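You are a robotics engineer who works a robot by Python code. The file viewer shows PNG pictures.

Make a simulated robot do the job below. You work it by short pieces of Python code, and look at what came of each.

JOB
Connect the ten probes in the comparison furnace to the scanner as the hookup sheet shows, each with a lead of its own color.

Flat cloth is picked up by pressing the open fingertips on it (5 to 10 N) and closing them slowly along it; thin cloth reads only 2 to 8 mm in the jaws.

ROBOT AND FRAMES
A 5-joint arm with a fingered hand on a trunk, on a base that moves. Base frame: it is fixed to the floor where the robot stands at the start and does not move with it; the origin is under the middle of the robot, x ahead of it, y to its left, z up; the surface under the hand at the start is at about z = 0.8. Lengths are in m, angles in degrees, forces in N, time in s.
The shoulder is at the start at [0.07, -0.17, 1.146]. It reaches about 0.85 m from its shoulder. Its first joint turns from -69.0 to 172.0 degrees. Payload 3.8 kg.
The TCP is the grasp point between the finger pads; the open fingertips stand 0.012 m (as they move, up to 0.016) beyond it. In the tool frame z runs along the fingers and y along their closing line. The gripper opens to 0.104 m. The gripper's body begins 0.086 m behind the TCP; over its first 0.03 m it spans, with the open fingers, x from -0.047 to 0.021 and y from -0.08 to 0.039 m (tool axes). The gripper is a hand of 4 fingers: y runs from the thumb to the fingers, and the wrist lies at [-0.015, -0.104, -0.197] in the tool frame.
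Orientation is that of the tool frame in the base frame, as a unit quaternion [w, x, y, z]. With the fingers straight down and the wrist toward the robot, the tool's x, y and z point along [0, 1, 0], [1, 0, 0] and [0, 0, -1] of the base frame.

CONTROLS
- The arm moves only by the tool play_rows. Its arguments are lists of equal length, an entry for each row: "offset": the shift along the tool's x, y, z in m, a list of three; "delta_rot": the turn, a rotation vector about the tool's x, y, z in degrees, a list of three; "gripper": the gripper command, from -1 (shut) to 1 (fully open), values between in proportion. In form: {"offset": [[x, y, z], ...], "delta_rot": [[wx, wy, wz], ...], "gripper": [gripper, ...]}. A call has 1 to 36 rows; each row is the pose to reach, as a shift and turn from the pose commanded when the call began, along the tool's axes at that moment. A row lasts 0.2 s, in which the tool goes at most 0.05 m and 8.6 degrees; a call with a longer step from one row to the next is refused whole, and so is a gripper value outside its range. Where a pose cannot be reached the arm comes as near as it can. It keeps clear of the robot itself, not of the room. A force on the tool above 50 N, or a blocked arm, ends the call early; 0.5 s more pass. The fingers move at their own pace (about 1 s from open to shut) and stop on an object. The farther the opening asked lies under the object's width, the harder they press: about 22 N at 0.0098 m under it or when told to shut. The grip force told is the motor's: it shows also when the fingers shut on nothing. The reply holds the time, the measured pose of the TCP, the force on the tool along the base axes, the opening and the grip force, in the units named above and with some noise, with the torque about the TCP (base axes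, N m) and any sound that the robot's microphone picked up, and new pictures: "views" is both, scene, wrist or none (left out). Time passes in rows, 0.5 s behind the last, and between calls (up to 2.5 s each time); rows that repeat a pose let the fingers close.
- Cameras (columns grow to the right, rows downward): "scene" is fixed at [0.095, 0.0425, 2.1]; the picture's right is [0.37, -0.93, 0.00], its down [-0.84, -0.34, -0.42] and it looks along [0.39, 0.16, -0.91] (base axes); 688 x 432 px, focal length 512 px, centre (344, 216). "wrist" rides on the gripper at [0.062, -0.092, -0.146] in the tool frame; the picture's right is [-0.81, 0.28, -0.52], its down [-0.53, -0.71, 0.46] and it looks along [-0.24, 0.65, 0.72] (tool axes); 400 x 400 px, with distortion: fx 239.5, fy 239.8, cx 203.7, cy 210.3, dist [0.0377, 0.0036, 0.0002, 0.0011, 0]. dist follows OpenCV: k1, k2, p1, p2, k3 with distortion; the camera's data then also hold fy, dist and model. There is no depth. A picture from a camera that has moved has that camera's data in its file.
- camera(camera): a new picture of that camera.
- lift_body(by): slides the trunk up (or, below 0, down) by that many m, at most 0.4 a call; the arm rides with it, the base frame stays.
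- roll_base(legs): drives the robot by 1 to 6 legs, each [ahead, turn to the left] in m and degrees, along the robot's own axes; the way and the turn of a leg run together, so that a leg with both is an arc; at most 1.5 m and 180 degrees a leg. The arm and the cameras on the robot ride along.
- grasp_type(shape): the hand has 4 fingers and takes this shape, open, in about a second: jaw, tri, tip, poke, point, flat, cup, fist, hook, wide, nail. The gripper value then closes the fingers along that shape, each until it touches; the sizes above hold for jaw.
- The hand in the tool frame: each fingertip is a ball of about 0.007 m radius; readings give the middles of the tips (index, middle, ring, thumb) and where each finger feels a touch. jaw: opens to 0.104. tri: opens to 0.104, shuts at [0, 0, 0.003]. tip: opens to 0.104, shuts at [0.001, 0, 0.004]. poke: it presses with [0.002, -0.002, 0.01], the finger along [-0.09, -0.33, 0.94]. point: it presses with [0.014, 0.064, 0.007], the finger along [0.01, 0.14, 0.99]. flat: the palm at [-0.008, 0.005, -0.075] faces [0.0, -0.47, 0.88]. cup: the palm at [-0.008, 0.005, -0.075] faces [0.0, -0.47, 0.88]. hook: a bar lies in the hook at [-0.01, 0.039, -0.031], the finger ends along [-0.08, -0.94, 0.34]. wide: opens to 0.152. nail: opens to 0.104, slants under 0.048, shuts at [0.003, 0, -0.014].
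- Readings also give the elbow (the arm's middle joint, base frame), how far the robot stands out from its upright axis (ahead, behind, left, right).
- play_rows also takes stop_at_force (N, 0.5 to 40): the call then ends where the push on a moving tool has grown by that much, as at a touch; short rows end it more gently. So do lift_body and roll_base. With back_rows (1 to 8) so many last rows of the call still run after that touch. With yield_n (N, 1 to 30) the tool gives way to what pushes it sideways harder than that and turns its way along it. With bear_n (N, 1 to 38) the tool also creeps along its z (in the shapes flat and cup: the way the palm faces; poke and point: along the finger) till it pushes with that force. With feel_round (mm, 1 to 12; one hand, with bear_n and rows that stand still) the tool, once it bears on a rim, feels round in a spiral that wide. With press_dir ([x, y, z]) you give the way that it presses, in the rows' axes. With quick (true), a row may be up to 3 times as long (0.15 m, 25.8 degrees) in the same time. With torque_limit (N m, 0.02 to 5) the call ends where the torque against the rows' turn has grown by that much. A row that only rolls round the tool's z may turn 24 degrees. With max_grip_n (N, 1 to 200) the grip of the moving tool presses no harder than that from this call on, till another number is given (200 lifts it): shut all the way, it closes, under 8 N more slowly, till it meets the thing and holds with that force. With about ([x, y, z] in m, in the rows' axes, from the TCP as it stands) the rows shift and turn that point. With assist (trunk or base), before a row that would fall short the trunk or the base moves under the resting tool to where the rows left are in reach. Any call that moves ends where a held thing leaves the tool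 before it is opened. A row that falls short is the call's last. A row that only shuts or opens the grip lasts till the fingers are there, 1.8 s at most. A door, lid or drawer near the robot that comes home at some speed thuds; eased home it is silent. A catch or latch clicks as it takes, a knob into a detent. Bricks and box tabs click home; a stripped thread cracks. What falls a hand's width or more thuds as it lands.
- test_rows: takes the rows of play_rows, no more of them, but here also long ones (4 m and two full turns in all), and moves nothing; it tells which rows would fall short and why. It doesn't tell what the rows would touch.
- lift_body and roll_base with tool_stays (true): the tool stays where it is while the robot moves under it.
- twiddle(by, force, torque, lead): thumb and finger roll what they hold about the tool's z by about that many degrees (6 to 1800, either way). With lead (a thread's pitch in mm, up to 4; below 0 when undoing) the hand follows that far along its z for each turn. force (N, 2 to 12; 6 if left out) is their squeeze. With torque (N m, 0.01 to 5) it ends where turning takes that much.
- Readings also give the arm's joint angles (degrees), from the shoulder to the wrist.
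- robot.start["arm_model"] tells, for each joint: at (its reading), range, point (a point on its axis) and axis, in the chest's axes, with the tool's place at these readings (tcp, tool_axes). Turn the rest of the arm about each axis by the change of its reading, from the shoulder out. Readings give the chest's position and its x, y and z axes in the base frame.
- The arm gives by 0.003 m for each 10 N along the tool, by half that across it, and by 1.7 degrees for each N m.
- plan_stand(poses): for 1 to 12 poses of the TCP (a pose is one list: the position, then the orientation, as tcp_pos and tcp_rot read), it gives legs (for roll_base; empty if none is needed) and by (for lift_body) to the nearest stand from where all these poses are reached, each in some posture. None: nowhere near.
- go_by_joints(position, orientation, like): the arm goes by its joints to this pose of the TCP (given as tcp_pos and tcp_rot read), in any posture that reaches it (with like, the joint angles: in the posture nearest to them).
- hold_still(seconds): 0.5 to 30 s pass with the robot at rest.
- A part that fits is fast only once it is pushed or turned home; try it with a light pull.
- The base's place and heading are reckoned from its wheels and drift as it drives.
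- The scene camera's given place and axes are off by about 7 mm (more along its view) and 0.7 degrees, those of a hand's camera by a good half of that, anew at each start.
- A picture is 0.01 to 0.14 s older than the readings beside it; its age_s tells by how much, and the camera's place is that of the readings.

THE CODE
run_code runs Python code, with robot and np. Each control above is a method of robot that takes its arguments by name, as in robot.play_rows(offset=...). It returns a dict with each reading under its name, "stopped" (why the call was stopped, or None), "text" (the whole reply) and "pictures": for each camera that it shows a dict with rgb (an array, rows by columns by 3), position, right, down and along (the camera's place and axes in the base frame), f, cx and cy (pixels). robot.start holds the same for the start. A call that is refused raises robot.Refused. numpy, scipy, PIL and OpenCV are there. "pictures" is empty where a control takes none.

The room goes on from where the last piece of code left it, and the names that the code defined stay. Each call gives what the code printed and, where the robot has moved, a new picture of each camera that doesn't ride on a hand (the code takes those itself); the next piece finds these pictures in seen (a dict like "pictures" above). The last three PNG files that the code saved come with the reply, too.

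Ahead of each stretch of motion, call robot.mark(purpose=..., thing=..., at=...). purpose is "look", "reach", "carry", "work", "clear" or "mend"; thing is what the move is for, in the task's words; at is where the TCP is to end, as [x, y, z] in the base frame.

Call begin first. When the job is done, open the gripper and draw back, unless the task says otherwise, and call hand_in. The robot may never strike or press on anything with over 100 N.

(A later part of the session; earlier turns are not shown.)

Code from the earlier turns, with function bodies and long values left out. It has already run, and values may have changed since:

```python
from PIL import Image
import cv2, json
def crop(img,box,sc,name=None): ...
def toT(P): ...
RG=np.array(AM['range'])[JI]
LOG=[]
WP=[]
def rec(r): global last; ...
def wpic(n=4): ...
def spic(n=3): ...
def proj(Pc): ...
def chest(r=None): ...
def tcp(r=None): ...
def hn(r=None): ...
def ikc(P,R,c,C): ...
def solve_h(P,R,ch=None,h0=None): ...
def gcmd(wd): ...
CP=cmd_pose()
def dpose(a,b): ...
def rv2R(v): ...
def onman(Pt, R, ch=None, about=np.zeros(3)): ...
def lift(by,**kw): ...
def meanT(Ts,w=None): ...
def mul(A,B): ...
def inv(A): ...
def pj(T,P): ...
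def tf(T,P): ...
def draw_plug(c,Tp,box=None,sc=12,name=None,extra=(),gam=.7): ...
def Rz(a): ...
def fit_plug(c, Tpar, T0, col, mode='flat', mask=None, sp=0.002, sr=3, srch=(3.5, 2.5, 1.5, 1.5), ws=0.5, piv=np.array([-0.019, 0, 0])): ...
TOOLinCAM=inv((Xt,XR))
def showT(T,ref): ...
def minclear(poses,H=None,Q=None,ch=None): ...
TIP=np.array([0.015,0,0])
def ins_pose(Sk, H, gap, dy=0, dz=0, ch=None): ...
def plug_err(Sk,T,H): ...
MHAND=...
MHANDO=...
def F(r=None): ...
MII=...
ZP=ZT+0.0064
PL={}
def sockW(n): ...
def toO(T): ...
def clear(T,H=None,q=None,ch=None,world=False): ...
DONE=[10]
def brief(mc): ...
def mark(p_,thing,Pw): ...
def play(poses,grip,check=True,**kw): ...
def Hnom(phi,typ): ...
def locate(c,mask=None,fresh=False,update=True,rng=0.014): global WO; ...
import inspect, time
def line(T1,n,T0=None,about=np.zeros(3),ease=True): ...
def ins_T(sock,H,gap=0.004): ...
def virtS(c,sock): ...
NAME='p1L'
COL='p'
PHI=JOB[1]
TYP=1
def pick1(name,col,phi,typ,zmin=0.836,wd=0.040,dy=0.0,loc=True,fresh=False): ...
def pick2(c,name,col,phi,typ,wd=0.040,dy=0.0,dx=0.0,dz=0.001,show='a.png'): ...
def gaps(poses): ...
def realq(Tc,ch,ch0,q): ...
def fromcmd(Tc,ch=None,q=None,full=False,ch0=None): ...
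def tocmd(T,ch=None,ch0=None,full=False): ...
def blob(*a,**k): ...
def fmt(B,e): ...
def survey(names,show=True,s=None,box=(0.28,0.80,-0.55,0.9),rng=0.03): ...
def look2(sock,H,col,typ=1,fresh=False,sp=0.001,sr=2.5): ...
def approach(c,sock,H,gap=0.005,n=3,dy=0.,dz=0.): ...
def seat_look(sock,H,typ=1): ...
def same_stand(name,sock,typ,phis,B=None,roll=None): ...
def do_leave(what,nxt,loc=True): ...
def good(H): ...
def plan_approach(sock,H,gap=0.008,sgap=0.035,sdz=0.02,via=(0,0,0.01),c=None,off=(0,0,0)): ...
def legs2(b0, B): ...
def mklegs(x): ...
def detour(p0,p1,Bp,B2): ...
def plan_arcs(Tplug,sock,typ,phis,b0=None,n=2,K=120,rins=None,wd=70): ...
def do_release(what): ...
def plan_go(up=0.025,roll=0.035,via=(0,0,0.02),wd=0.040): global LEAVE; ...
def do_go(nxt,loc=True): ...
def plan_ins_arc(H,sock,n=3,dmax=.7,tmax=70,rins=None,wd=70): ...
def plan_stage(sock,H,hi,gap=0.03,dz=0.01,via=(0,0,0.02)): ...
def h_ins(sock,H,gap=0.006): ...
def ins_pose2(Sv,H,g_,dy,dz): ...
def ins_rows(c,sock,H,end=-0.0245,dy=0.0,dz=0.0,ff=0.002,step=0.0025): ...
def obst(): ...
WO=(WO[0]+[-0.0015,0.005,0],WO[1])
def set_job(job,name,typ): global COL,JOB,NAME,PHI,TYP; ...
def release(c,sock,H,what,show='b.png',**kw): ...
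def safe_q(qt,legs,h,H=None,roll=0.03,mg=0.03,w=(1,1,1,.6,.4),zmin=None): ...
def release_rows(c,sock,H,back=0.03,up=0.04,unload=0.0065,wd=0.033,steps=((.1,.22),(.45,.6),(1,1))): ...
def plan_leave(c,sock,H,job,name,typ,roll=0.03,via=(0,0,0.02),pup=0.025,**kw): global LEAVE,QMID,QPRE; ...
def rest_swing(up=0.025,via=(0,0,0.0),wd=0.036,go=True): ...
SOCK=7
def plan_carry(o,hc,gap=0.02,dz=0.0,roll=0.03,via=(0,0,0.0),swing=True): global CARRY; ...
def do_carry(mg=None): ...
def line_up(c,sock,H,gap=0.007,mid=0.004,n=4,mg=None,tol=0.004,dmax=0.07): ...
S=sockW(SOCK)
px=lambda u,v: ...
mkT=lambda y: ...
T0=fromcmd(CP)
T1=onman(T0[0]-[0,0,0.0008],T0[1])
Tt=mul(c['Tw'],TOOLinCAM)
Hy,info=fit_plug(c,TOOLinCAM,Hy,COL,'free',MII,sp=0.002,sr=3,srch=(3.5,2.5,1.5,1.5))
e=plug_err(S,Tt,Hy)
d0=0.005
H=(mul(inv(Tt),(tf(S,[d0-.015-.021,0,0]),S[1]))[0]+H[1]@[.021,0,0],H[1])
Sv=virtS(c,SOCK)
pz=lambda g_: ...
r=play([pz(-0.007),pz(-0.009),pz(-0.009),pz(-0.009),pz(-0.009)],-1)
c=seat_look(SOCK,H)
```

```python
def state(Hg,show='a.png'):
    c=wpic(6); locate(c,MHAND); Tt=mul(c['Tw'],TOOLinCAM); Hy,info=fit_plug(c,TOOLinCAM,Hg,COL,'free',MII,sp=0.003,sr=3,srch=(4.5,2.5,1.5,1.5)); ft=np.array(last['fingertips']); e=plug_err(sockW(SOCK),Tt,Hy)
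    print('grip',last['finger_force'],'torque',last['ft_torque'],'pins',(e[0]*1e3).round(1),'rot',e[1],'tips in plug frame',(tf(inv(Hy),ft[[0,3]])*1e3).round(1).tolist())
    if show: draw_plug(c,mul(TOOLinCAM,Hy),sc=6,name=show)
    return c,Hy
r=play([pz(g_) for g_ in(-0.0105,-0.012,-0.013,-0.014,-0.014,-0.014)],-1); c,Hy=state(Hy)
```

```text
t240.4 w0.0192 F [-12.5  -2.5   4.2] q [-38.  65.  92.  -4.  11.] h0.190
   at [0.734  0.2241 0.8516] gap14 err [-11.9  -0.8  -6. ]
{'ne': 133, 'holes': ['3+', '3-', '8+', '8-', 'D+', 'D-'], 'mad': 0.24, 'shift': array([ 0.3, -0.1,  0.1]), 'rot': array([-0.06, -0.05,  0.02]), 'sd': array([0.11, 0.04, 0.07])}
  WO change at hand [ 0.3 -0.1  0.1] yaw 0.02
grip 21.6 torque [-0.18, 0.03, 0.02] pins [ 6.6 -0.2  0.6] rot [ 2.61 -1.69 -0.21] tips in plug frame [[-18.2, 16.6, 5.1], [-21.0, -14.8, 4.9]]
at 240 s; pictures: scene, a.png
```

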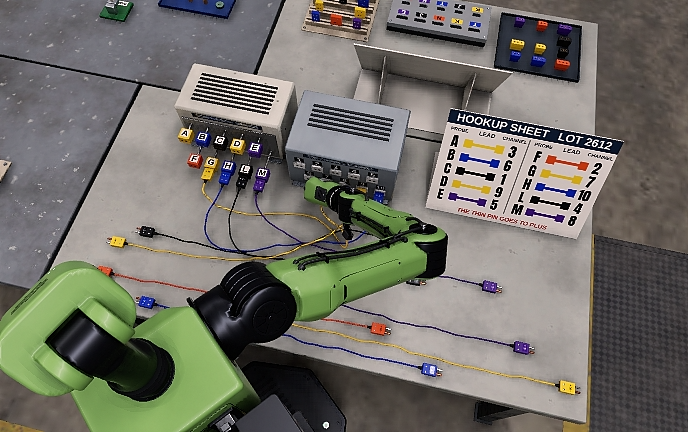

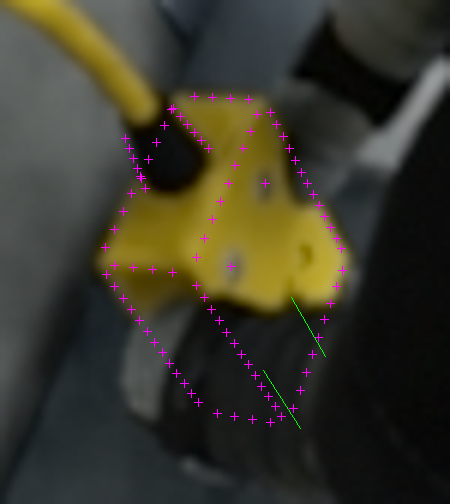

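```python
for r_ in LOG:
    if 44<r_['clock']<53: print(r_['clock'],tcp(r_)[0].round(4),F(r_),toT(r_['ft_torque']).round(2),r_.get('stopped'))
ims=[]
for w_ in WP:
    if 'Tw' not in w_: continue
    Tc=w_['Tw']; S7=sockW(7)[0]; Pc=(S7-Tc[0])@Tc[1]; uv=proj(Pc); d=np.linalg.norm(Pc); ca=(S7-Tc[0])[0]/d
    if Pc[2]>.05 and uv.min()>15 and uv.max()<385 and not MHANDO[int(uv[1]),int(uv[0])] and ca>.4: ims.append((ca/d,w_))
ims.sort(key=lambda x:-x[0]); print(len(ims),[(round(a,1),w_['read']['clock']) for a,w_ in ims[:8]])
rows=[]; seen_t=set()
for a,w_ in ims:
    if w_['read']['clock'] in seen_t: continue
    seen_t.add(w_['read']['clock']); Y,Z=np.meshgrid(np.arange(0.32,0.10,-0.0002),np.arange(0.865,0.825,-0.0002)); uv=pj(w_['Tw'],np.stack([0*Y+.7643,Y,Z],-1)).astype(np.float32)
    rows.append(cv2.remap(w_['rgb'].astype(np.float32),uv[...,0],uv[...,1],cv2.INTER_CUBIC))
    if len(rows)==3: break
if rows: Image.fromarray(np.clip(np.vstack(rows),0,255).astype(np.uint8)).save('a.png')
```

```text
44.6 [0.7124 0.0752 0.8531] [-0.1 -0.4 -0.7] [-0.01  0.03  0.01] None
47.7 [0.7377 0.0722 0.8481] [-2.6  0.1  0.6] [ 0.13  0.04 -0.01] stopped in row 13: the force on the tool changed by as much as was asked; the commanded pose now lies on the row's line, as far along as the tool got
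49.4 [0.74   0.0728 0.8484] [-6.8 -1.1  3.4] [0.01 0.01 0.  ] stopped in row 6: the force on the tool changed by as much as was asked; the commanded pose now lies on the row's line, as far along as the tool got
50.4 [0.7429 0.0739 0.8509] [-8.3  0.3  0.4] [0.06 0.03 0.01] None
51.5 [0.7453 0.0739 0.8525] [-9.9  1.4 -0.9] [0.03 0.08 0.02] None
52.6 [0.7484 0.0725 0.8513] [-13.2   0.5   0.2] [-0.01  0.08  0.03] None
3 [(np.float64(4.2), 234.7), (np.float64(4.1), 234.0), (np.float64(4.1), 234.0)]
at 240 s; pictures: a.png
```

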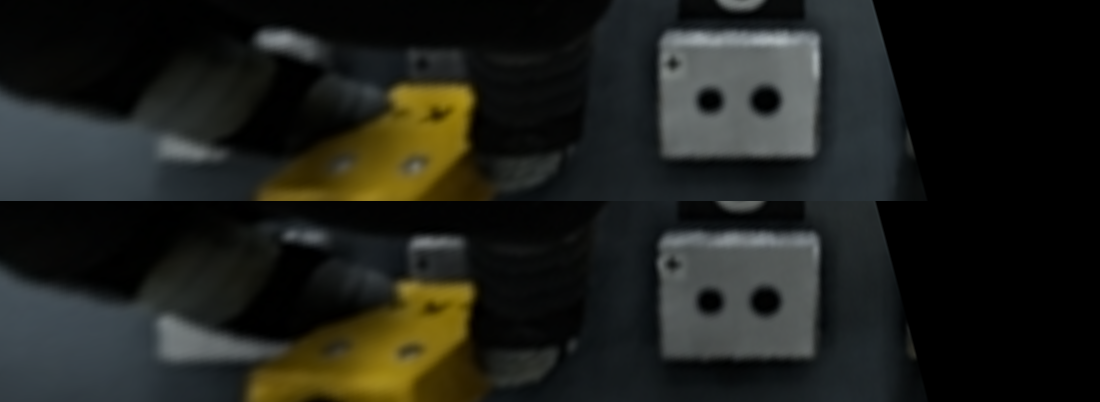

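```python
def pitch_fit(Pt,R,about,axis):
    f=lambda a:ikc(Pt-rv2R(axis*np.radians(a))@R@about,rv2R(axis*np.radians(a))@R,*chest())[1]; a=0.
    for i in range(12):
        r0=f(a)
        if abs(r0)<1e-3: break
        a-=np.clip(r0/((f(a+.01)-r0)/.01),-3,3)
    R=rv2R(axis*np.radians(a))@R; return (Pt-R@about,R),a
PIN=np.array([0,0,0.008])
def nudge(T0,d,roll=0.,yaw=0.):
    A=inv(WO)[1]; return pitch_fit(tf(T0,PIN)+A@np.array(d),rv2R(A@np.radians([roll,0,yaw]))@T0[1],PIN,A[:,1])
T0=fromcmd(CP); Ts=[nudge(T0,np.array([0,-0.0005,0.0013])*u,-3.5*u,1.5*u) for u in(.33,.67,1,1)]; print([round(t[1],1) for t in Ts],gaps([t[0] for t in Ts]))
r=play([t[0] for t in Ts],-1,stop_at_force=12); c,Hy=state(Hy)
```

```text
[np.float64(-0.9), np.float64(-1.9), np.float64(-2.9), np.float64(-2.9)] [8, 8, 8, 8, 8]
t241.7 w0.0193 F [-11.2  -0.2   1.6] q [-37.  64.  93.  -7.   5.] h0.190
   at [0.7357 0.2243 0.8524] gap13 err [-9.9 -0.1 -6.3]
{'ne': 139, 'holes': ['3+', '3-', '8+', '8-', 'D+', 'D-'], 'mad': 0.25, 'shift': array([-0.8,  0. ,  0.5]), 'rot': array([-0.03,  0.14, -0.06]), 'sd': array([0.12, 0.04, 0.07])}
  WO change at hand [-0.8  0.   0.5] yaw -0.06
grip 21.8 torque [-0.05, 0.07, 0.09] pins [ 5.8 -0.7  0.9] rot [ 2.68 -0.79 -0.06] tips in plug frame [[-17.2, 17.2, 4.1], [-20.5, -15.1, 5.0]]
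at 242 s; pictures: scene, a.png
```

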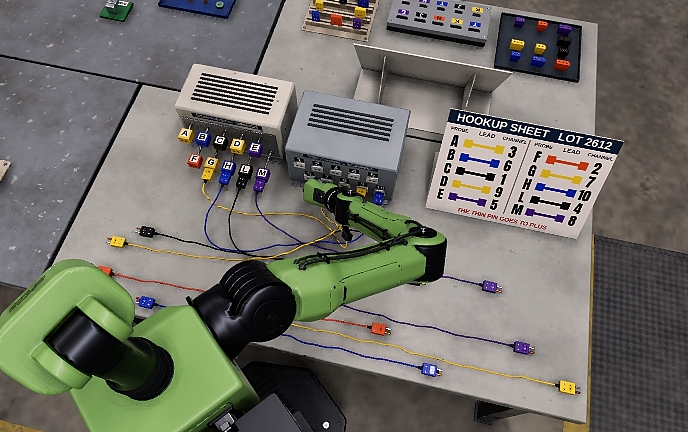

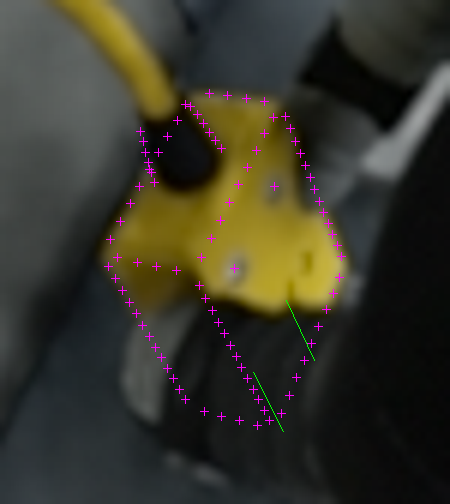

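```python
T0=fromcmd(CP); n=6; Ts=[nudge(T0,np.array([0.011,0,0.0008])*u,-0.5*u,1.5*min(1,2*u)) for u in np.arange(1,n+1)/n]; print([round(t[1],1) for t in Ts])
r=play([t[0] for t in Ts],-1,stop_at_force=10); c,Hy=state(Hy)
```

```text
[np.float64(-0.5), np.float64(-1.0), np.float64(-1.6), np.float64(-2.0), np.float64(-2.4), np.float64(-2.8)]
t243.1 w0.0199 F [-17.3  -1.7   5.5] q [-36.  63.  92.  -6.   2.] h0.190 HEARD snap
   at [0.7415 0.2253 0.8528] gap14 err [-13.9   1.   -6.8]
{'ne': 124, 'holes': ['3+', '3-', '8+', '8-', 'D+', 'D-'], 'mad': 0.23, 'shift': array([ 0.4, -1. , -0.6]), 'rot': array([-0.03,  0.07, -0.04]), 'sd': array([0.11, 0.04, 0.06])}
  WO change at hand [ 0.4 -1.  -0.6] yaw -0.04
grip 22.1 torque [-0.12, 0.08, 0.01] pins [12.  -0.9  1. ] rot [ 2.46 -0.05 -0.19] tips in plug frame [[-16.6, 17.4, 3.6], [-19.1, -14.1, 4.4]]
at 243 s; pictures: scene, a.png
```

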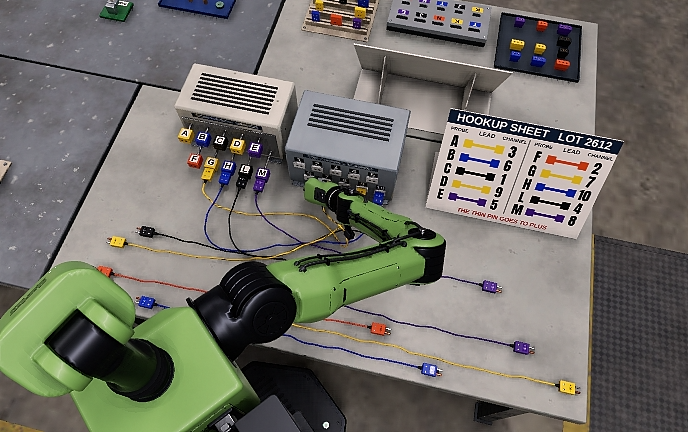

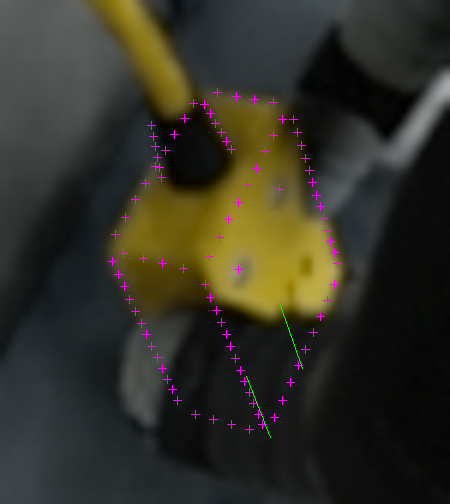

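```python
w9=[w_ for w_ in WP if 'Tw' in w_ and abs(w_['read']['clock']-206.0)<.05][0]
for w_,k in ((w9,9),(c,7)):
    Tt=mul(w_['Tw'],TOOLinCAM); Sk=sockW(k); Hg=mul(inv(Tt),Sk); Hf,info=fit_plug(w_,TOOLinCAM,Hg,'y','free',MII,sp=0.003,sr=3,srch=(3.5,2.5,1.5,1.5)); e=plug_err(Sk,Tt,Hf)
    Hf2,info2=fit_plug(w_,TOOLinCAM,Hg,'y','free',MII,sp=(0.004,0.0001,0.0001),sr=(2,.3,.3),srch=(3.5,2.5,1.5,1.5)); print(k,'free',(e[0]*1e3).round(1),e[1],'on axis',(plug_err(Sk,Tt,Hf2)[0]*1e3).round(1),info2['rms'])
c=seat_look(SOCK,H)
```

```text
9 free [13.4 -0.2  1. ] [3.36 1.41 1.01] on axis [15.1  0.1  0.6] 0.42
7 free [12.1 -0.9  1. ] [ 2.41 -0.11 -0.25] on axis [13.2  0.   0.2] 0.29
{'ne': 125, 'holes': ['3+', '3-', '8+', '8-', 'D+', 'D-'], 'mad': 0.22, 'shift': array([-0. , -0. , -0.6]), 'rot': array([-0.04,  0.06, -0.  ]), 'sd': array([0.11, 0.04, 0.06])}
  WO change at hand [-0.  -0.  -0.6] yaw -0.00
tool-based pins [16.9  3.8  2.7]
at 243 s; pictures: b.png
```

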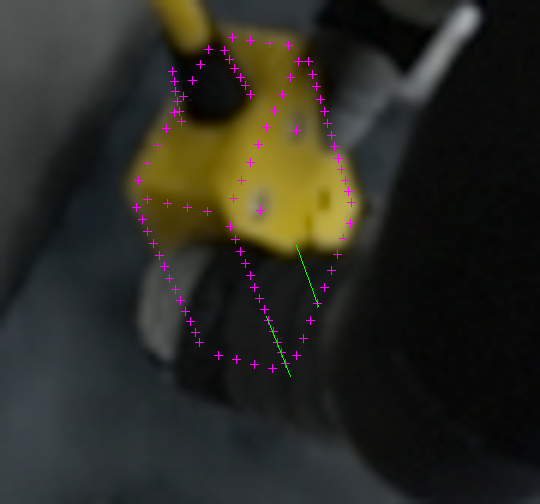

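```python
T0=fromcmd(CP); n=3; Ts=[nudge(T0,np.array([0.0035*u,-0.0003,0.0015*min(1,2*u)]),-2*min(1,1.5*u),0) for u in np.arange(1,n+1)/n]; print([round(t[1],1) for t in Ts])
r=play([t[0] for t in Ts],-1,stop_at_force=7); print(r['ft_torque'])
def depth(c,k,col,typ=2):
    Tt=mul(c['Tw'],TOOLinCAM); Sk=sockW(k); Hf2,info2=fit_plug(c,TOOLinCAM,mul(inv(Tt),Sk),col,'free',MII if typ==2 else MHAND,sp=(0.004,0.0001,0.0001),sr=(2,.3,.3),srch=(3.5,2.5,1.5,1.5)); d=plug_err(Sk,Tt,Hf2)[0][0]; print('depth in',k,'%.1f mm'%(d*1e3),'rms',info2['rms'],'n',info2['n']); return d
c=seat_look(SOCK,H); depth(c,7,'y')
```

```text
[np.float64(-0.8), np.float64(-1.7), np.float64(-1.9)]
  planner ok for [-0.01, -0.008, -0.006, -0.004, -0.002]
t244.0 w0.0201 F [-20.1  -2.4   1.9] q [-36.  63.  93.  -9.  -0.] h0.190
   at [0.745  0.2244 0.8544] gap14 err [-11.5   2.3  -6.9]
[-0.08, 0.1, 0.05]
{'ne': 126, 'holes': ['3+', '3-', '8+', '8-', 'D+', 'D-'], 'mad': 0.21, 'shift': array([-1.3,  1. , -0.2]), 'rot': array([-0.08,  0.08,  0.05]), 'sd': array([0.11, 0.04, 0.05])}
  WO change at hand [-1.3  1.  -0.2] yaw 0.05
tool-based pins [18.7  3.5  4.9]
depth in 7 14.1 mm rms 0.33 n 48
at 244 s; pictures: scene, b.png
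```

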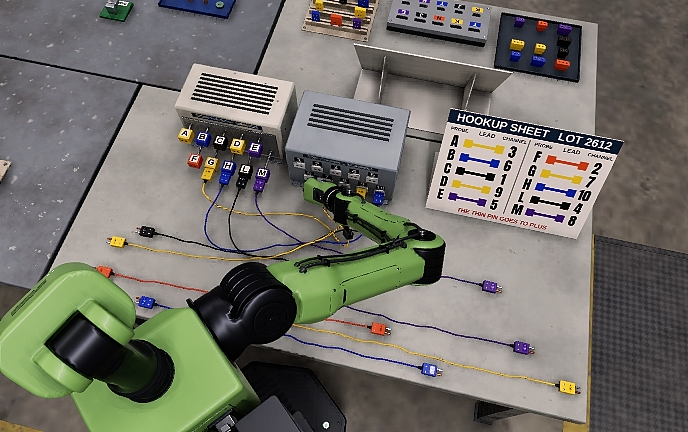

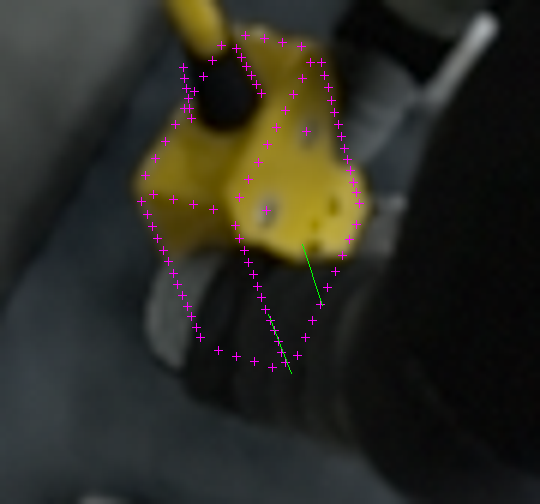

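```python
T0=fromcmd(CP); n=2; Ts=[nudge(T0,np.array([0.003*u,-0.0007,0.0004]),-0.7,0.5) for u in np.arange(1,n+1)/n]
r=play([t[0] for t in Ts]+[Ts[-1][0]],-1,stop_at_force=8); print(r['ft_torque'],r['fingertips'][0],r['fingertips'][3]); c=seat_look(SOCK,H); depth(c,7,'y')
```

```text
t244.9 w0.0200 F [-20.1  -1.7   0.3] q [-35.  62.  93.  -9.  -2.] h0.190
   at [0.7459 0.2247 0.8547] gap14 err [-12.4   1.9  -6.9]
[-0.03, 0.09, 0.04] [0.0003, 0.0142, 0.0032] [0.0075, -0.0168, 0.0017]
{'ne': 129, 'holes': ['3+', '3-', '8+', '8-', 'D+', 'D-'], 'mad': 0.23, 'shift': array([ 0.1,  0.1, -0.4]), 'rot': array([-0.01,  0.05, -0.04]), 'sd': array([0.11, 0.04, 0.05])}
  WO change at hand [ 0.1  0.1 -0.4] yaw -0.04
tool-based pins [21.3  3.8  6. ]
depth in 7 14.4 mm rms 0.35 n 48
at 245 s; pictures: scene, b.png
```

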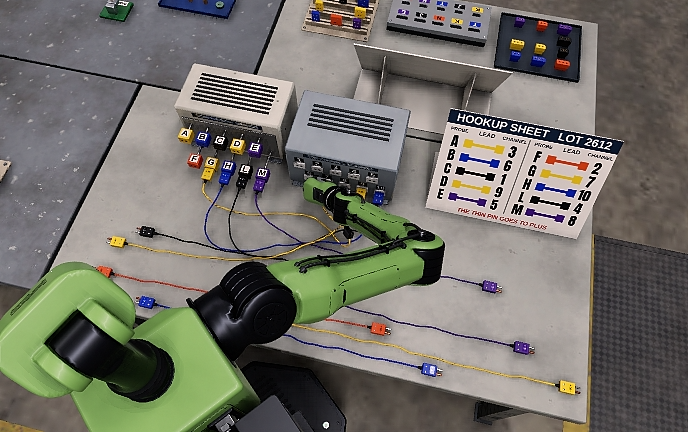

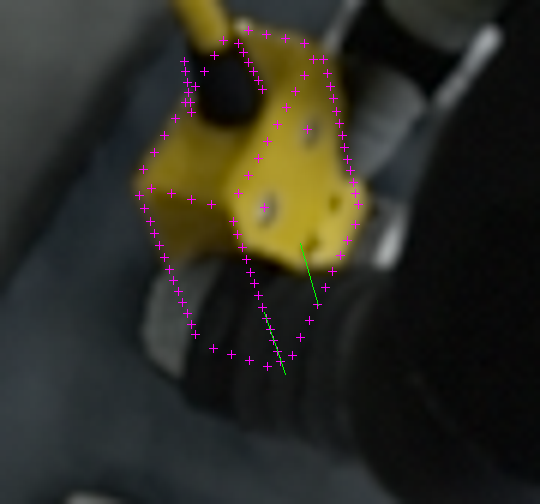

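```python
DONE.append(SOCK); PZ=-0.003; s=spic(4); survey({'p1R':None,'k1R':None,'k2R':None},s=s); out=plan_arcs(PL['p1R'],8,2,(30,35),K=80)
```

```text
p1R score 0.71 [ 0.578 -0.26 ] yaw -88
k1R score 0.52 [ 0.678 -0.081] yaw -108
k2R score 0.47 [ 0.56  -0.093] yaw -70
0 c97 phi30 [[-0.19, 29.01], [0.0, -47.4]] [-0.0, 0.1, 32.5] h0.163 M21 q[-32, 60, 101, -62, 56] Dx0.7 Sl-1.3 
      arc [0.12, 28.5] detour 0.01 s1.00 [0.08, 0.19, 61.0] h0.256 M23 q[-41, 60, 84, 0, 17] Dx1.4 Sl1.9
1 c100 phi30 [[0.0, 40.28], [-0.38, -26.17]] [-0.0, -0.1, 65.0] h0.200 M23 q[-53, 58, 106, -77, 94] Dx1.2 Sl-1.8 
      arc [0.2, 3.0] detour 0.00 s0.75 [0.08, 0.08, 68.0] h0.242 M20 q[-38, 60, 89, -11, 22] Dx1.1 Sl1.4
2 c89 phi35 [[-0.09, -0.59], [0.0, -30.3]] [0.02, 0.2, 20.0] h0.142 M22 q[-20, 55, 96, -57, 34] Dx0.4 Sl-1.1 
      arc [0.08, 33.0] detour 0.05 s1.00 [0.08, 0.25, 53.0] h0.237 M21 q[-40, 61, 87, 1, 10] Dx1.6 Sl2.1
3 c90 phi35 [[-0.12, -0.21], [0.0, -25.68]] [-0.0, 0.18, 25.0] h0.145 M24 q[-24, 58, 96, -59, 42] Dx0.4 Sl-1.2 
      arc [0.1, 30.0] detour 0.04 s1.00 [0.08, 0.24, 55.0] h0.247 M23 q[-39, 59, 83, 3, 10] Dx1.6 Sl2.0
at 245 s; pictures: a.png
```

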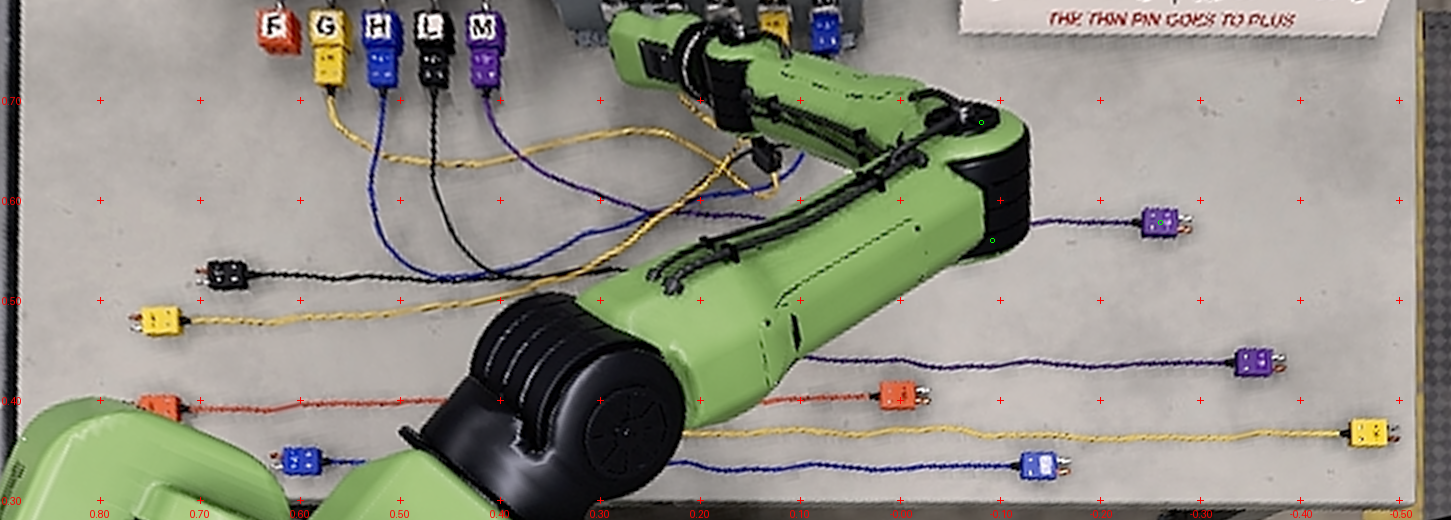

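```python
def setPL(n_,x,y,yaw): R=Rz(yaw); PL[n_]=(np.array([x,y,ZP])+R@[0.017,0,0],R)
setPL('k1R',0.649,-0.079,-88); setPL('k2R',0.552,-0.064,-88)
def ins_pose3(Sv,H,g_,dy=0.,dz=0.,roll=0.,yaw=0.):
    x=0.015-0.038*np.clip((-g_-0.002)/0.009,0,1); R=Sv[1]@rv2R(np.radians([roll,0,yaw]))@H[1].T
    return pitch_fit(tf(Sv,[-g_-(0.015-x),dy,dz]),R,tf(H,[x,0,0]),Sv[1][:,1])
def ins_rows(c,sock,H,end=-0.0245,dy=0.0,dz=0.0,ff=0.002,step=0.0025,roll=None,yaw=None):
    Sv=virtS(c,sock); T0=fromcmd(CP); e0=plug_err(Sv,T0,H)[0]; g0=-e0[0]; ga=min(g0-0.002,0.0015); weak=last['finger_force']<14.5
    gs=np.r_[(g0+ga)/2,ga,np.linspace(ga,end,int(np.ceil((ga-end)/step))+1)[1:]]
    if weak: gs=np.r_[gs[gs>-0.0075],-0.009,-0.0102,-0.0112,-0.012,-0.0128,-0.0136,-0.0144,np.linspace(-0.016,end,5)]
    if TYP==1: return [ins_pose2(Sv,H,g_,dy,dz+ff*np.clip((-g_-0.004)/0.018,0,1)) for g_ in gs],Sv
    roll=-3.0 if roll is None else roll; yaw=2.0 if yaw is None else yaw; u=np.clip((-gs-0.007)/0.011,0,1)
    Ts=[ins_pose3(Sv,H,g_,dy,dz+ff*u_,roll*u_,yaw*u_) for g_,u_ in zip(gs,u)]; print('weak' if weak else 'firm','pitch',np.round([Ts[1][1],Ts[-1][1]],1),'gaps',gaps([t[0] for t in Ts])[-2:]); return [t[0] for t in Ts],Sv
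def release_rows(c,sock,H,back=0.03,up=0.04,unload=0.0065,wd=0.033,steps=((.1,.22),(.45,.6),(1,1)),unroll=0.0,down=0.001):
    T0=fromcmd(CP); ax=inv(WO)[1]@[1,0,0]; Z=np.array([0,0,1.])
    T1=nudge(T0,[-unload,0,-down],unroll,-0.6*unroll)[0] if unroll else onman(T0[0]-ax*unload-Z*down,T0[1]); P_=[T1,T1]
    for a,b in steps: P_.append(onman(T1[0]-ax*back*a+Z*up*b,P_[-1][1]))
    return P_,[-1]+[gcmd(wd)]*4
K2=dict(back=0.012,up=0.026,steps=((.2,.25),(.6,.62),(1,1)),wd2=0.036)
plan_leave(c,SOCK,H,out[2],'p1R',2,unload=0.010,unroll=4,down=0.002,**K2)
```

```text
pre: h0.149 turn [-1.15 -1.35 -0.1 ] q [-22.  58.  97. -58.  37.] clear {'table': (0.028, 1)}
safe q [-25.  53. 115. -61.  36.] target [-22.  58.  97. -58.  37.]
legs [[-0.092, -0.593], [0.0, -30.297]] end [ 0.02  0.2  20.  ] hand [[0.7, 0.26, 0.89], [0.67, 0.22, 0.89], [0.64, 0.18, 0.89], [0.61, 0.02, 0.89], [0.54, -0.13, 0.89]] leg dist 0.596 max bx 0.078 clear {'scan': (0.031, 5), 'plugs': (0.035, 0)}
release clear {'table': (0.048, 0, 0), 'scan': (0.004, 5, 0), 'plugs': (0.001, 0, 0)} 
swing 10 [-45.  53. 103. -61.  22.] [-25.  78. 115. -20.  36.] {'scan': (0.015, 5, 0), 'plugs': (0.024, 0, 0)}
  path [[0.737, 0.223, 0.886], [0.734, 0.227, 0.888], [0.722, 0.24, 0.899], [0.715, 0.248, 0.906], [0.707, 0.254, 0.903], [0.697, 0.261, 0.896], [0.694, 0.263, 0.894]]
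15 every row is in reach
gaps [6, 5, 3, 0, 0, 1, 6, 9, 9]
at 245 s; pictures: scene
```

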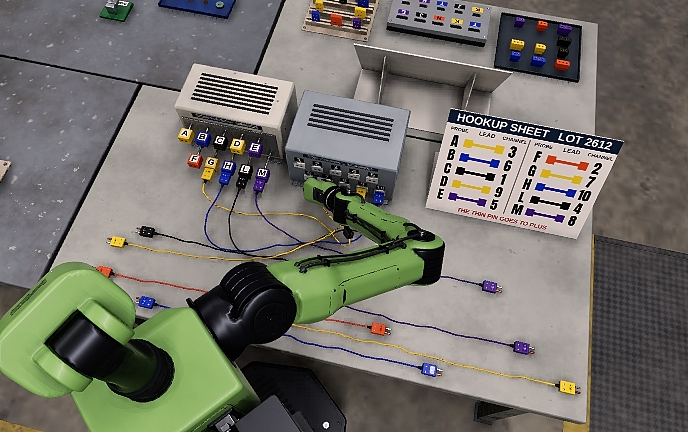

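```python
s_=inspect.getsource(safe_q).replace("need[0]=0.052","need[0]=ZT if zmin is None else zmin"); SRC_safe_q=s_; exec(s_); ZT=0.095
plan_leave(c,SOCK,H,out[2],'p1R',2,unload=0.010,unroll=4,down=0.002,via=(-0.01,0,0.015),**K2)
c1=do_release('yellow plug in channel 7'); locate(c1); depth(c1,7,'y')
```

```text
pre: h0.149 turn [-1.15 -1.35 -0.1 ] q [-22.  58.  97. -58.  37.] clear {'table': (0.028, 1)}
safe q [-25.  55. 118. -73.  34.] target [-22.  58.  97. -58.  37.]
legs [[-0.092, -0.593], [0.0, -30.297]] end [ 0.02  0.2  20.  ] hand [[0.7, 0.22, 0.91], [0.67, 0.18, 0.91], [0.64, 0.15, 0.91], [0.6, -0.01, 0.91], [0.53, -0.16, 0.91]] leg dist 0.596 max bx 0.078 clear {'scan': (0.031, 5), 'plugs': (0.044, 0)}
release clear {'table': (0.048, 0, 0), 'scan': (0.004, 5, 0), 'plugs': (0.001, 0, 0)} 
swing 11 [-45.  55. 103. -73.  22.] [-25.  79. 118. -20.  34.] {'scan': (0.014, 5, 0), 'plugs': (0.022, 0, 0)}
  path [[0.737, 0.223, 0.886], [0.735, 0.224, 0.887], [0.722, 0.228, 0.897], [0.709, 0.229, 0.907], [0.702, 0.228, 0.913], [0.697, 0.228, 0.913], [0.694, 0.229, 0.912], [0.694, 0.229, 0.912]]
16 every row is in reach
gaps [6, 5, 3, 1, 1, 1, 7, 11, 11]
t247.3 w0.0360 F [ 0.3  0.2 -0.6] q [-45.  77. 101. -17.  20.] h0.190
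   at [0.7335 0.223  0.8791] gap9 err [-3.7  0.1 -6.6]
{'ne': 216, 'holes': ['8+', '8-', 'D+', 'D-'], 'mad': 0.27, 'shift': array([0.4, 0.5, 0.5]), 'rot': array([ 0.04, -0.04,  0.  ]), 'sd': array([0.1 , 0.04, 0.06])}
  WO change at hand [0.4 0.5 0.5] yaw 0.00
depth in 7 14.4 mm rms 0.46 n 70
at 247 s; pictures: scene, b.png
```

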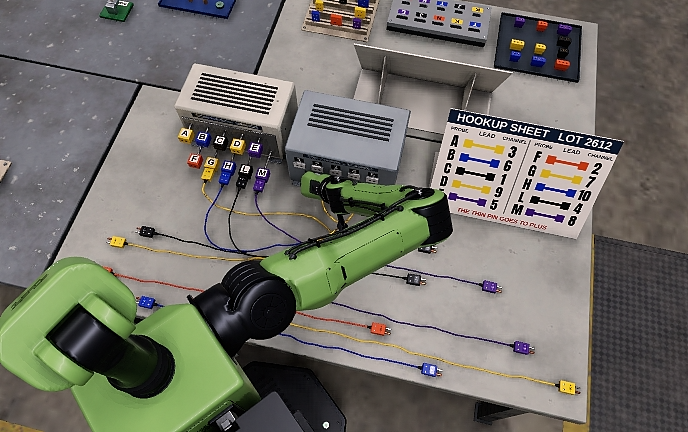

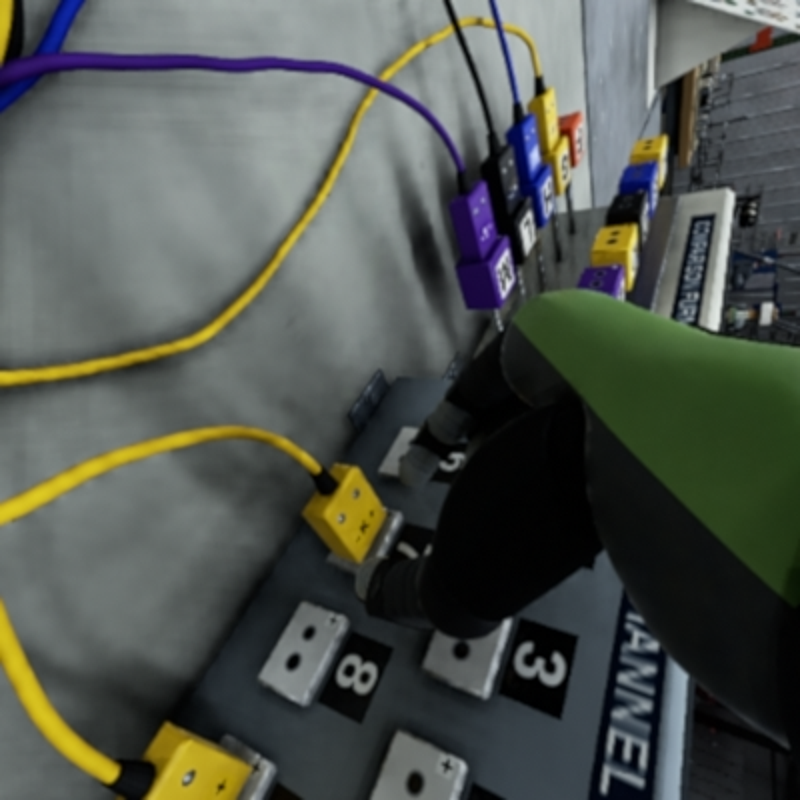

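```python
c=do_go('right plug of the purple lead',loc=True)
if c is not None:
    r=rest_swing()
    if r and not r['stopped']: c=pick1(NAME,COL,PHI,TYP,wd=0.038,loc=False,zmin=0.84)
```

```text
t250.0 w0.0380 F [-0.7 -0.3 -0.6] q [-26.  56. 119. -73.  35.] h0.190
   at [0.6893 0.2286 0.9088] gap7 err [-5.  -0.8 -2.9]
t253.0 w0.0380 F [-0.8 -0.2  0.1] q [-30.  59. 120. -71.  40.] h0.188
   at [ 0.5229 -0.1533  0.9079] gap6
  base [ 0.0204  0.1956 19.99  ] roll 0.0197 pitch 0.0125 q [-29.9  59.  119.6 -71.2  39.5]
coarse [0. 0. 0.] 0
{'ne': 0, 'holes': [], 'mad': None, 'shift': array([0., 0., 0.]), 'rot': array([0., 0., 0.]), 'sd': array([2., 2., 2.])}
  WO change at hand [0. 0. 0.] yaw -0.00
pre: h0.154 turn [-1.12 -1.29 -0.12] q [-20.  57.  94. -55.  35.] clear {'table': (0.028, 1)}
rows 6 q0 [-30.  59. 120. -72.  40.] q1 [-20.  57.  94. -55.  35.] qmin [-29.  57.  94. -70.  35.] qmax [-20.  59. 118. -55.  39.] clear {}
  path [[0.529, -0.161, 0.906], [0.54, -0.177, 0.9], [0.556, -0.2, 0.89], [0.573, -0.224, 0.881], [0.584, -0.24, 0.875], [0.589, -0.248, 0.872], [0.589, -0.248, 0.872]]
   every row is in reach
gaps [12, 12, 11, 10, 10, 10, 10]
t255.6 w0.0380 F [-0.2  0.   0.2] q [-20.  56.  94. -55.  34.] h0.188
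   at [ 0.5863 -0.2434  0.8659] gap2 err [-2.5  4.5 -6.5]
h exact [(np.float64(0.148), array([-21.7,  55.9,  92.6, -52.1,  36.4]))] by -0.025
t256.5 w0.0380 F [-1.  -0.5  0.6] q [-20.  56.  94. -55.  34.] h0.163
   at [ 0.5851 -0.2436  0.8414] gap2 err [-1.3 -0.1  0.5]
p1R score 0.64 mid [ 0.5792 -0.2624  0.8064] yaw -90.4 moved [ 1.2 -2.4  0. ] {'n': 56, 'ns': 2, 'rms': 0.13}
to go [ -6.4 -10.  -26.2] [ 0.93  0.15 -2.97] off-square [0.75 0.72 0.1 ] M10 {'table': (0.007, 0)}
at 257 s; pictures: scene, b.png, a.png
```

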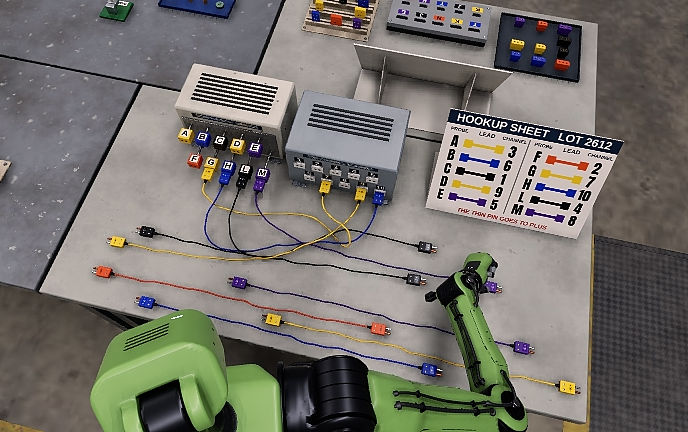

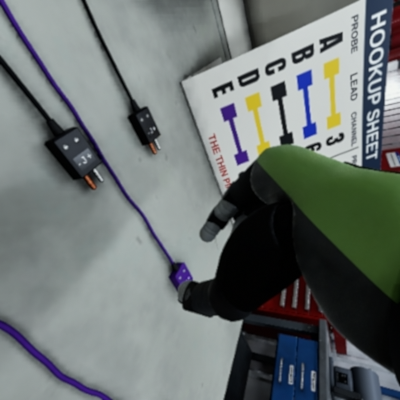

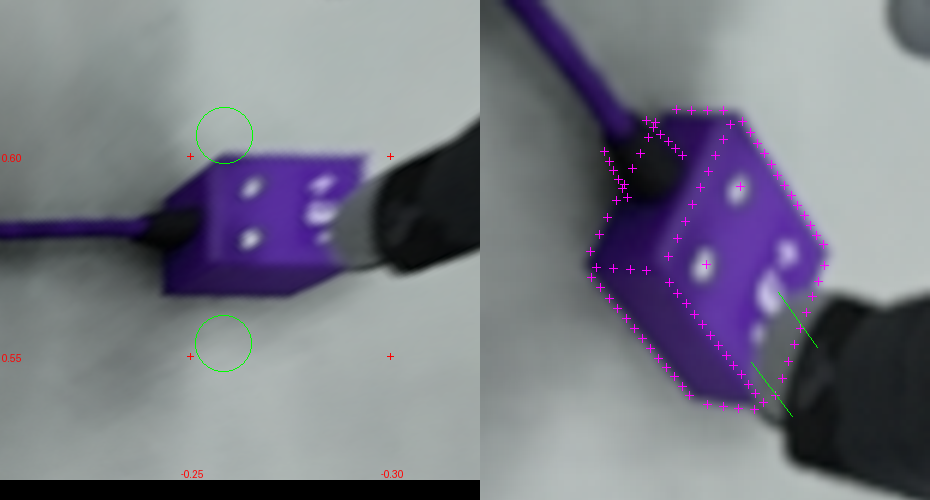

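```python
H=pick2(c,NAME,COL,PHI,TYP,wd=0.038,dz=0.0008); SOCK=8; print('grip',last['finger_force'])
if good(H): o2=plan_ins_arc(H,SOCK,4)
```

```text
t259.6 w0.0266 F [ 0.7 -1.2  4.4] q [-18.  52.  88. -52.  33.] h0.163
   at [ 0.5791 -0.2541  0.8144] gap5 err [-2.2  2.8 -3.9]
p1R score 0.37 mid [ 0.5788 -0.2635  0.8064] yaw -88.5 moved [-0.4 -1.1  0. ] {'n': 37, 'ns': 2, 'rms': 0.22}
tool z 0.8143 in-hand offset [ 1.7 -0.   0.4] rot [ 0.76 -0.92  1.79] touch [[0.0019, 0.014, 0.0058], None, None, [-0.0005, -0.0127, 0.0021]]
grip 18.1
at 260 s; pictures: scene, a.png
```

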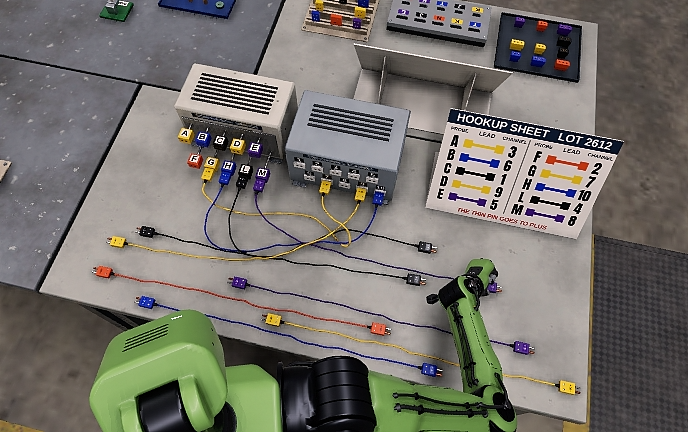

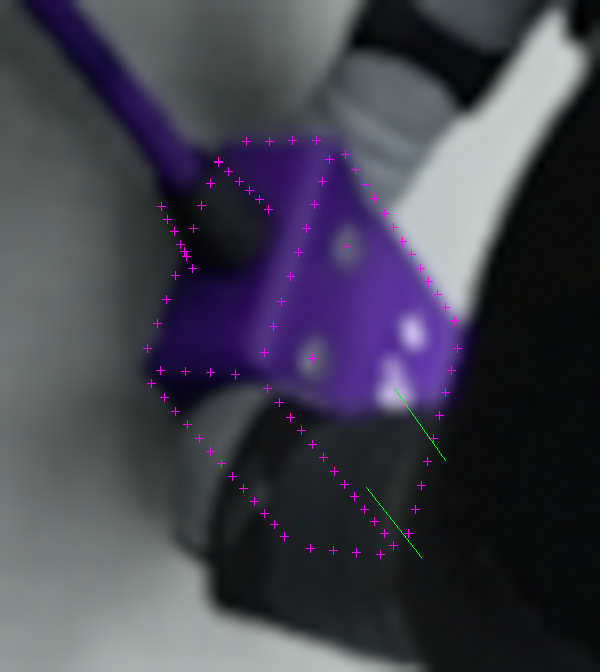

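```python
def good(H):
    Hn=Hnom(PHI,TYP); return H is not None and np.abs(showT(H,Hn[1])[-1]).max()<6 and 0.018<last['grip_width']<0.029
o2=plan_ins_arc(H,SOCK,3); mark('carry','right plug of the purple lead, to channel 8',ins_T(SOCK,H,0)[0])
ZT=0.075; hc=o2[0][2]+0.025; r=lift(hc-hn()); print('grip',r['finger_force']); plan_carry(o2[0],hc)
```

```text
0 c55 arc [ 0.08 32.  ] detour 0.04 s1.00 [0.08, 0.24, 51.99] h0.220 M17 q[-41, 65, 92, -4, 14] Dx1.7 Sl2.4
1 c57 arc [ 0.07 36.  ] detour 0.08 s1.00 [0.07, 0.24, 55.99] h0.255 M24 q[-39, 58, 83, 1, 11] Dx1.5 Sl1.8
2 c61 arc [ 0.03 37.  ] detour 0.04 s1.00 [0.04, 0.21, 56.99] h0.223 M23 q[-39, 65, 84, -1, 18] Dx1.9 Sl2.3
t261.1 w0.0269 F [ 0.3 -0.4 -0.4] q [-18.  52.  88. -52.  34.] h0.246
   at [ 0.5777 -0.2545  0.895 ] gap3 err [-1.4 -0.3 -1.6]
grip 8.3
stage q [-46.  69.  97.  -9.  19.] plug [-0.02 -0.    0.  ] [-3.65  2.97  0.3 ]
safe q [-46.  69.  97.  -9.  19.] target [-46.  69.  97.  -9.  19.]
legs [[0.08, 32.0]] end [ 0.0842  0.242  51.99  ] hand [[0.51, -0.19, 0.89], [0.63, -0.02, 0.89], [0.7, 0.17, 0.89]] leg dist 0.619 max bx 0.084 clear {'scan': (0.019, 13), 'plugs': (0.022, 12)}
rows 11 q0 [-18.  53.  89. -53.  34.] q1 [-46.  69.  97.  -9.  19.] qmin [-46.  53.  89. -51.  19.] qmax [-19.  69.  97.  -9.  34.] clear {}
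  path [[0.579, -0.254, 0.897], [0.569, -0.241, 0.895], [0.556, -0.223, 0.892], [0.542, -0.206, 0.891], [0.527, -0.188, 0.89], [0.518, -0.178, 0.89], [0.518, -0.178, 0.89]]
   every row is in reach
h ins 0.215 gaps [11, 13, 16, 18, 20, 20, 19, 18, 17, 16, 16, 16]
at 261 s; pictures: scene
```

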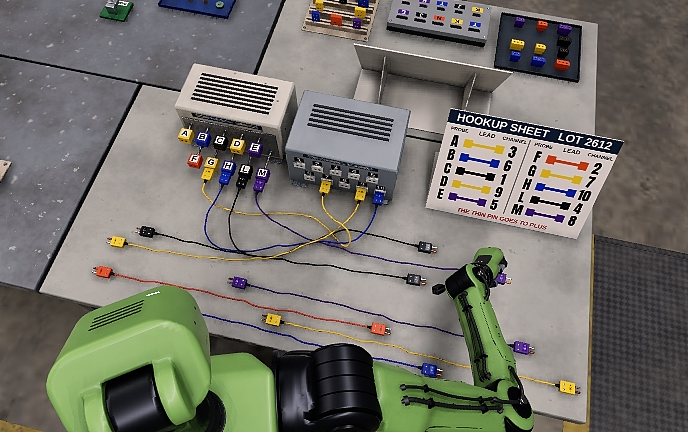

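```python
r=do_carry(200); c,H2=look2(SOCK,H,COL,2,fresh=True,sp=0.001,sr=2); crop(c['rgb'],(0,0,400,400),2,'b.png')
```

```text
t264.0 w0.0247 F [-0.   0.4 -0.9] q [-46.  68.  97.  -8.  18.] h0.246
   at [ 0.5123 -0.1758  0.8872] gap17 err [-5.2  2.4 -3. ]
grip 10.0
t266.6 w0.0236 F [-0.4 -0.8  0. ] q [-47.  70.  98. -10.  20.] h0.246
   at [0.6948 0.1859 0.8935] gap11
  base [ 0.0841  0.2416 52.29  ] roll 0.0219 pitch 0.0002 q [-46.7  69.9  98.2  -9.9  20. ]
grip 10.0
coarse [ 2. -1.  0.] 15.7
{'ne': 208, 'holes': ['4+', '4-', '8-', 'D+', 'D-'], 'mad': 0.2, 'shift': array([-0.5, -0.4, -0. ]), 'rot': array([-0.03,  0.01, -0.17]), 'sd': array([0.17, 0.04, 0.13])}
  WO change at hand [ 1.5 -1.4 -0. ] yaw -0.17
in-hand offset [ 3.1 -0.4  0.3] rot [ 0.64 -1.09  0.43] {'n': 34, 'ns': 2, 'rms': 0.13} tips in plug frame [[-25.8, 18.4, 3.8], [-27.2, -17.4, 6.1]]
old H pins [-25.3  11.2  39.1] rot [-4.5   2.92  0.68]
new H pins [-23.9  10.   39.1] rot [-4.67  2.69 -0.68]
square at end [ 3.18 -6.02 -2.84] h [np.float64(0.2)] now 0.246
at 268 s; pictures: scene, a.png, b.png
```

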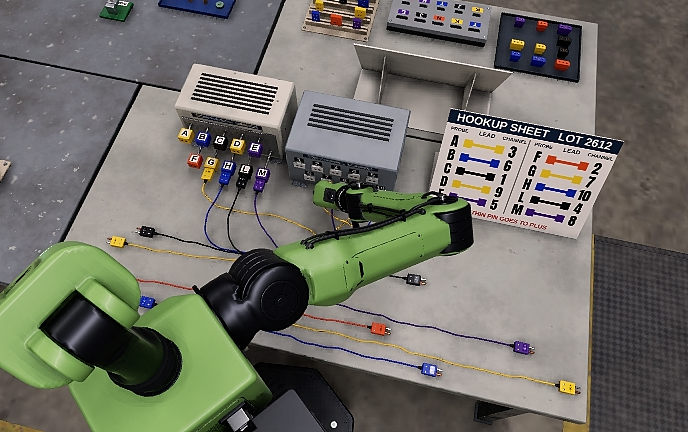

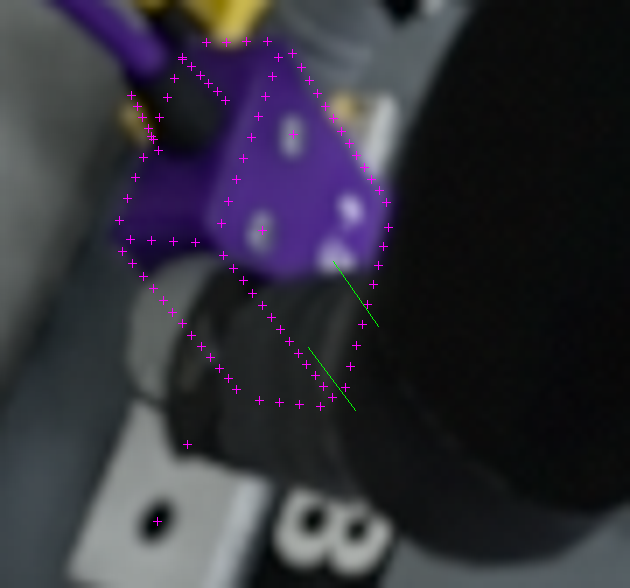

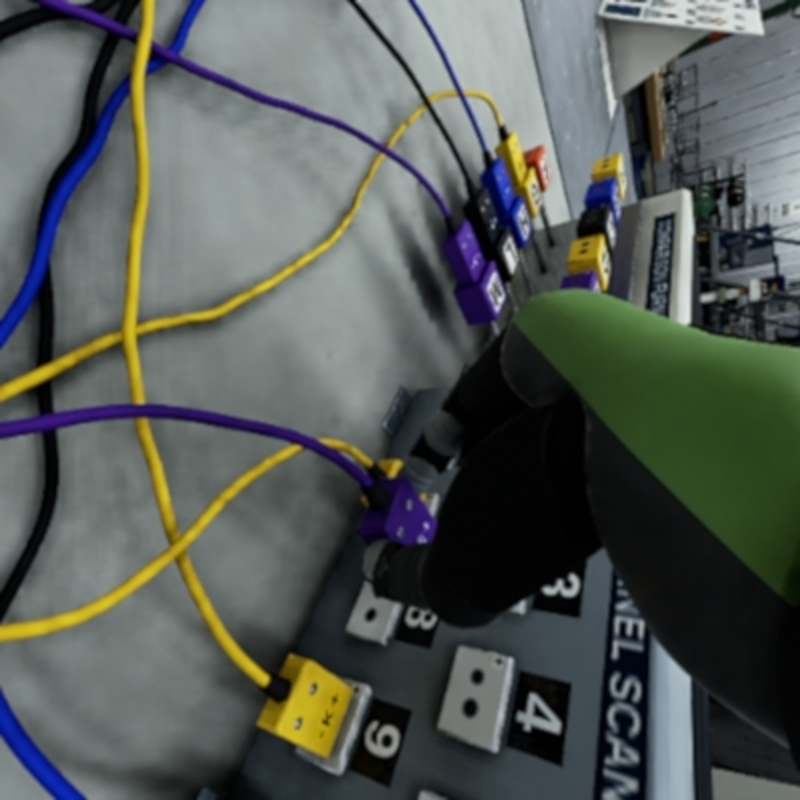

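```python
def line_up(c,sock,H,gap=0.007,mid=0.008,n=4,mg=None,tol=0.004,dmax=0.07):
    Sv=virtS(c,sock); sol=solve_h(*mul((tf(Sv,[-mid,0,0]),Sv[1]),inv(H))); hs=[s_[0] for s_ in sol if np.all(s_[1]>RG[:,0]) and np.all(s_[1]<RG[:,1])]; h=min(hs,key=lambda x:abs(x-hn())); d=h-hn(); d=0 if abs(d)<tol else d
    up=chest()[1][:,2]; S2=(Sv[0]-up*d,Sv[1]); T1=ins_pose3(S2,H,gap)[0] if TYP==2 else ins_pose(S2,H,gap); P_=line(T1,n,about=tf(H,TIP)); P_[-1]=T1; off=toO(mul(c['Tw'],TOOLinCAM))[0]-fromcmd(CP)[0]
    print('h',h,'by %.3f'%d,brief(minclear([(T[0]+off,T[1]) for T in P_],H)),'end',brief(clear((T1[0]+off+up*d,T1[1]),H)),'gaps',gaps(P_),'rot',plug_err(S2,T1,H)[1],'q',ikc(*T1,*chest())[0].round(0)); assert abs(d)<dmax and d<0.025 and max(gaps(P_))<28
    r=play(P_,-1,**({'max_grip_n':mg} if mg else {}))
    if d and not r['stopped']: r=lift(d)
    print('grip',r['finger_force']); return r
H=meanT([H,H2,H2]); r=line_up(c,SOCK,H); c,H2=look2(SOCK,H,COL,2,sp=0.0007,sr=1.5)
```

```text
h 0.214 by -0.032 {'scan': (0.006, 12, 3), 'plugs': (0.029, 0, 2)} end {'table': (0.043, 13), 'scan': (0.007, 12), 'plugs': (0.009, 0)} gaps [6, 7, 8, 9, 9] rot [0.   3.94 0.  ] q [-45.  69.  90.   1.  22.]
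t268.7 w0.0232 F [-0.2 -0.3  0.5] q [-45.  68.  90.   1.  20.] h0.246
   at [0.7158 0.173  0.8862] gap13 err [-6.  -1.4 -5.8]
t269.8 w0.0232 F [0.2 0.7 0. ] q [-45.  68.  90.   1.  21.] h0.214
   at [0.7148 0.1735 0.8559] gap12 err [-1.   0.6  1.6]
grip 9.8
{'ne': 162, 'holes': ['4+', '4-', 'D+', 'D-'], 'mad': 0.23, 'shift': array([-0.1, -0.6,  0.4]), 'rot': array([-0.05,  0.24, -0.04]), 'sd': array([0.25, 0.07, 0.15])}
  WO change at hand [-0.1 -0.6  0.4] yaw -0.04
in-hand offset [ 2.8 -0.2  0.2] rot [ 3.37 -1.41  0.31] {'n': 37, 'ns': 2, 'rms': 0.2} tips in plug frame [[-25.5, 18.4, 3.0], [-27.6, -17.3, 6.2]]
old H pins [-6.6  0.1  0.3] rot [-0.17  3.83  0.01]
new H pins [-6.4 -0.2  0.5] rot [ 2.5   3.43 -0.68]
square at end [ 2.34 -2.76 -0.58] h [np.float64(0.193)] now 0.214
at 270 s; pictures: scene, a.png
```

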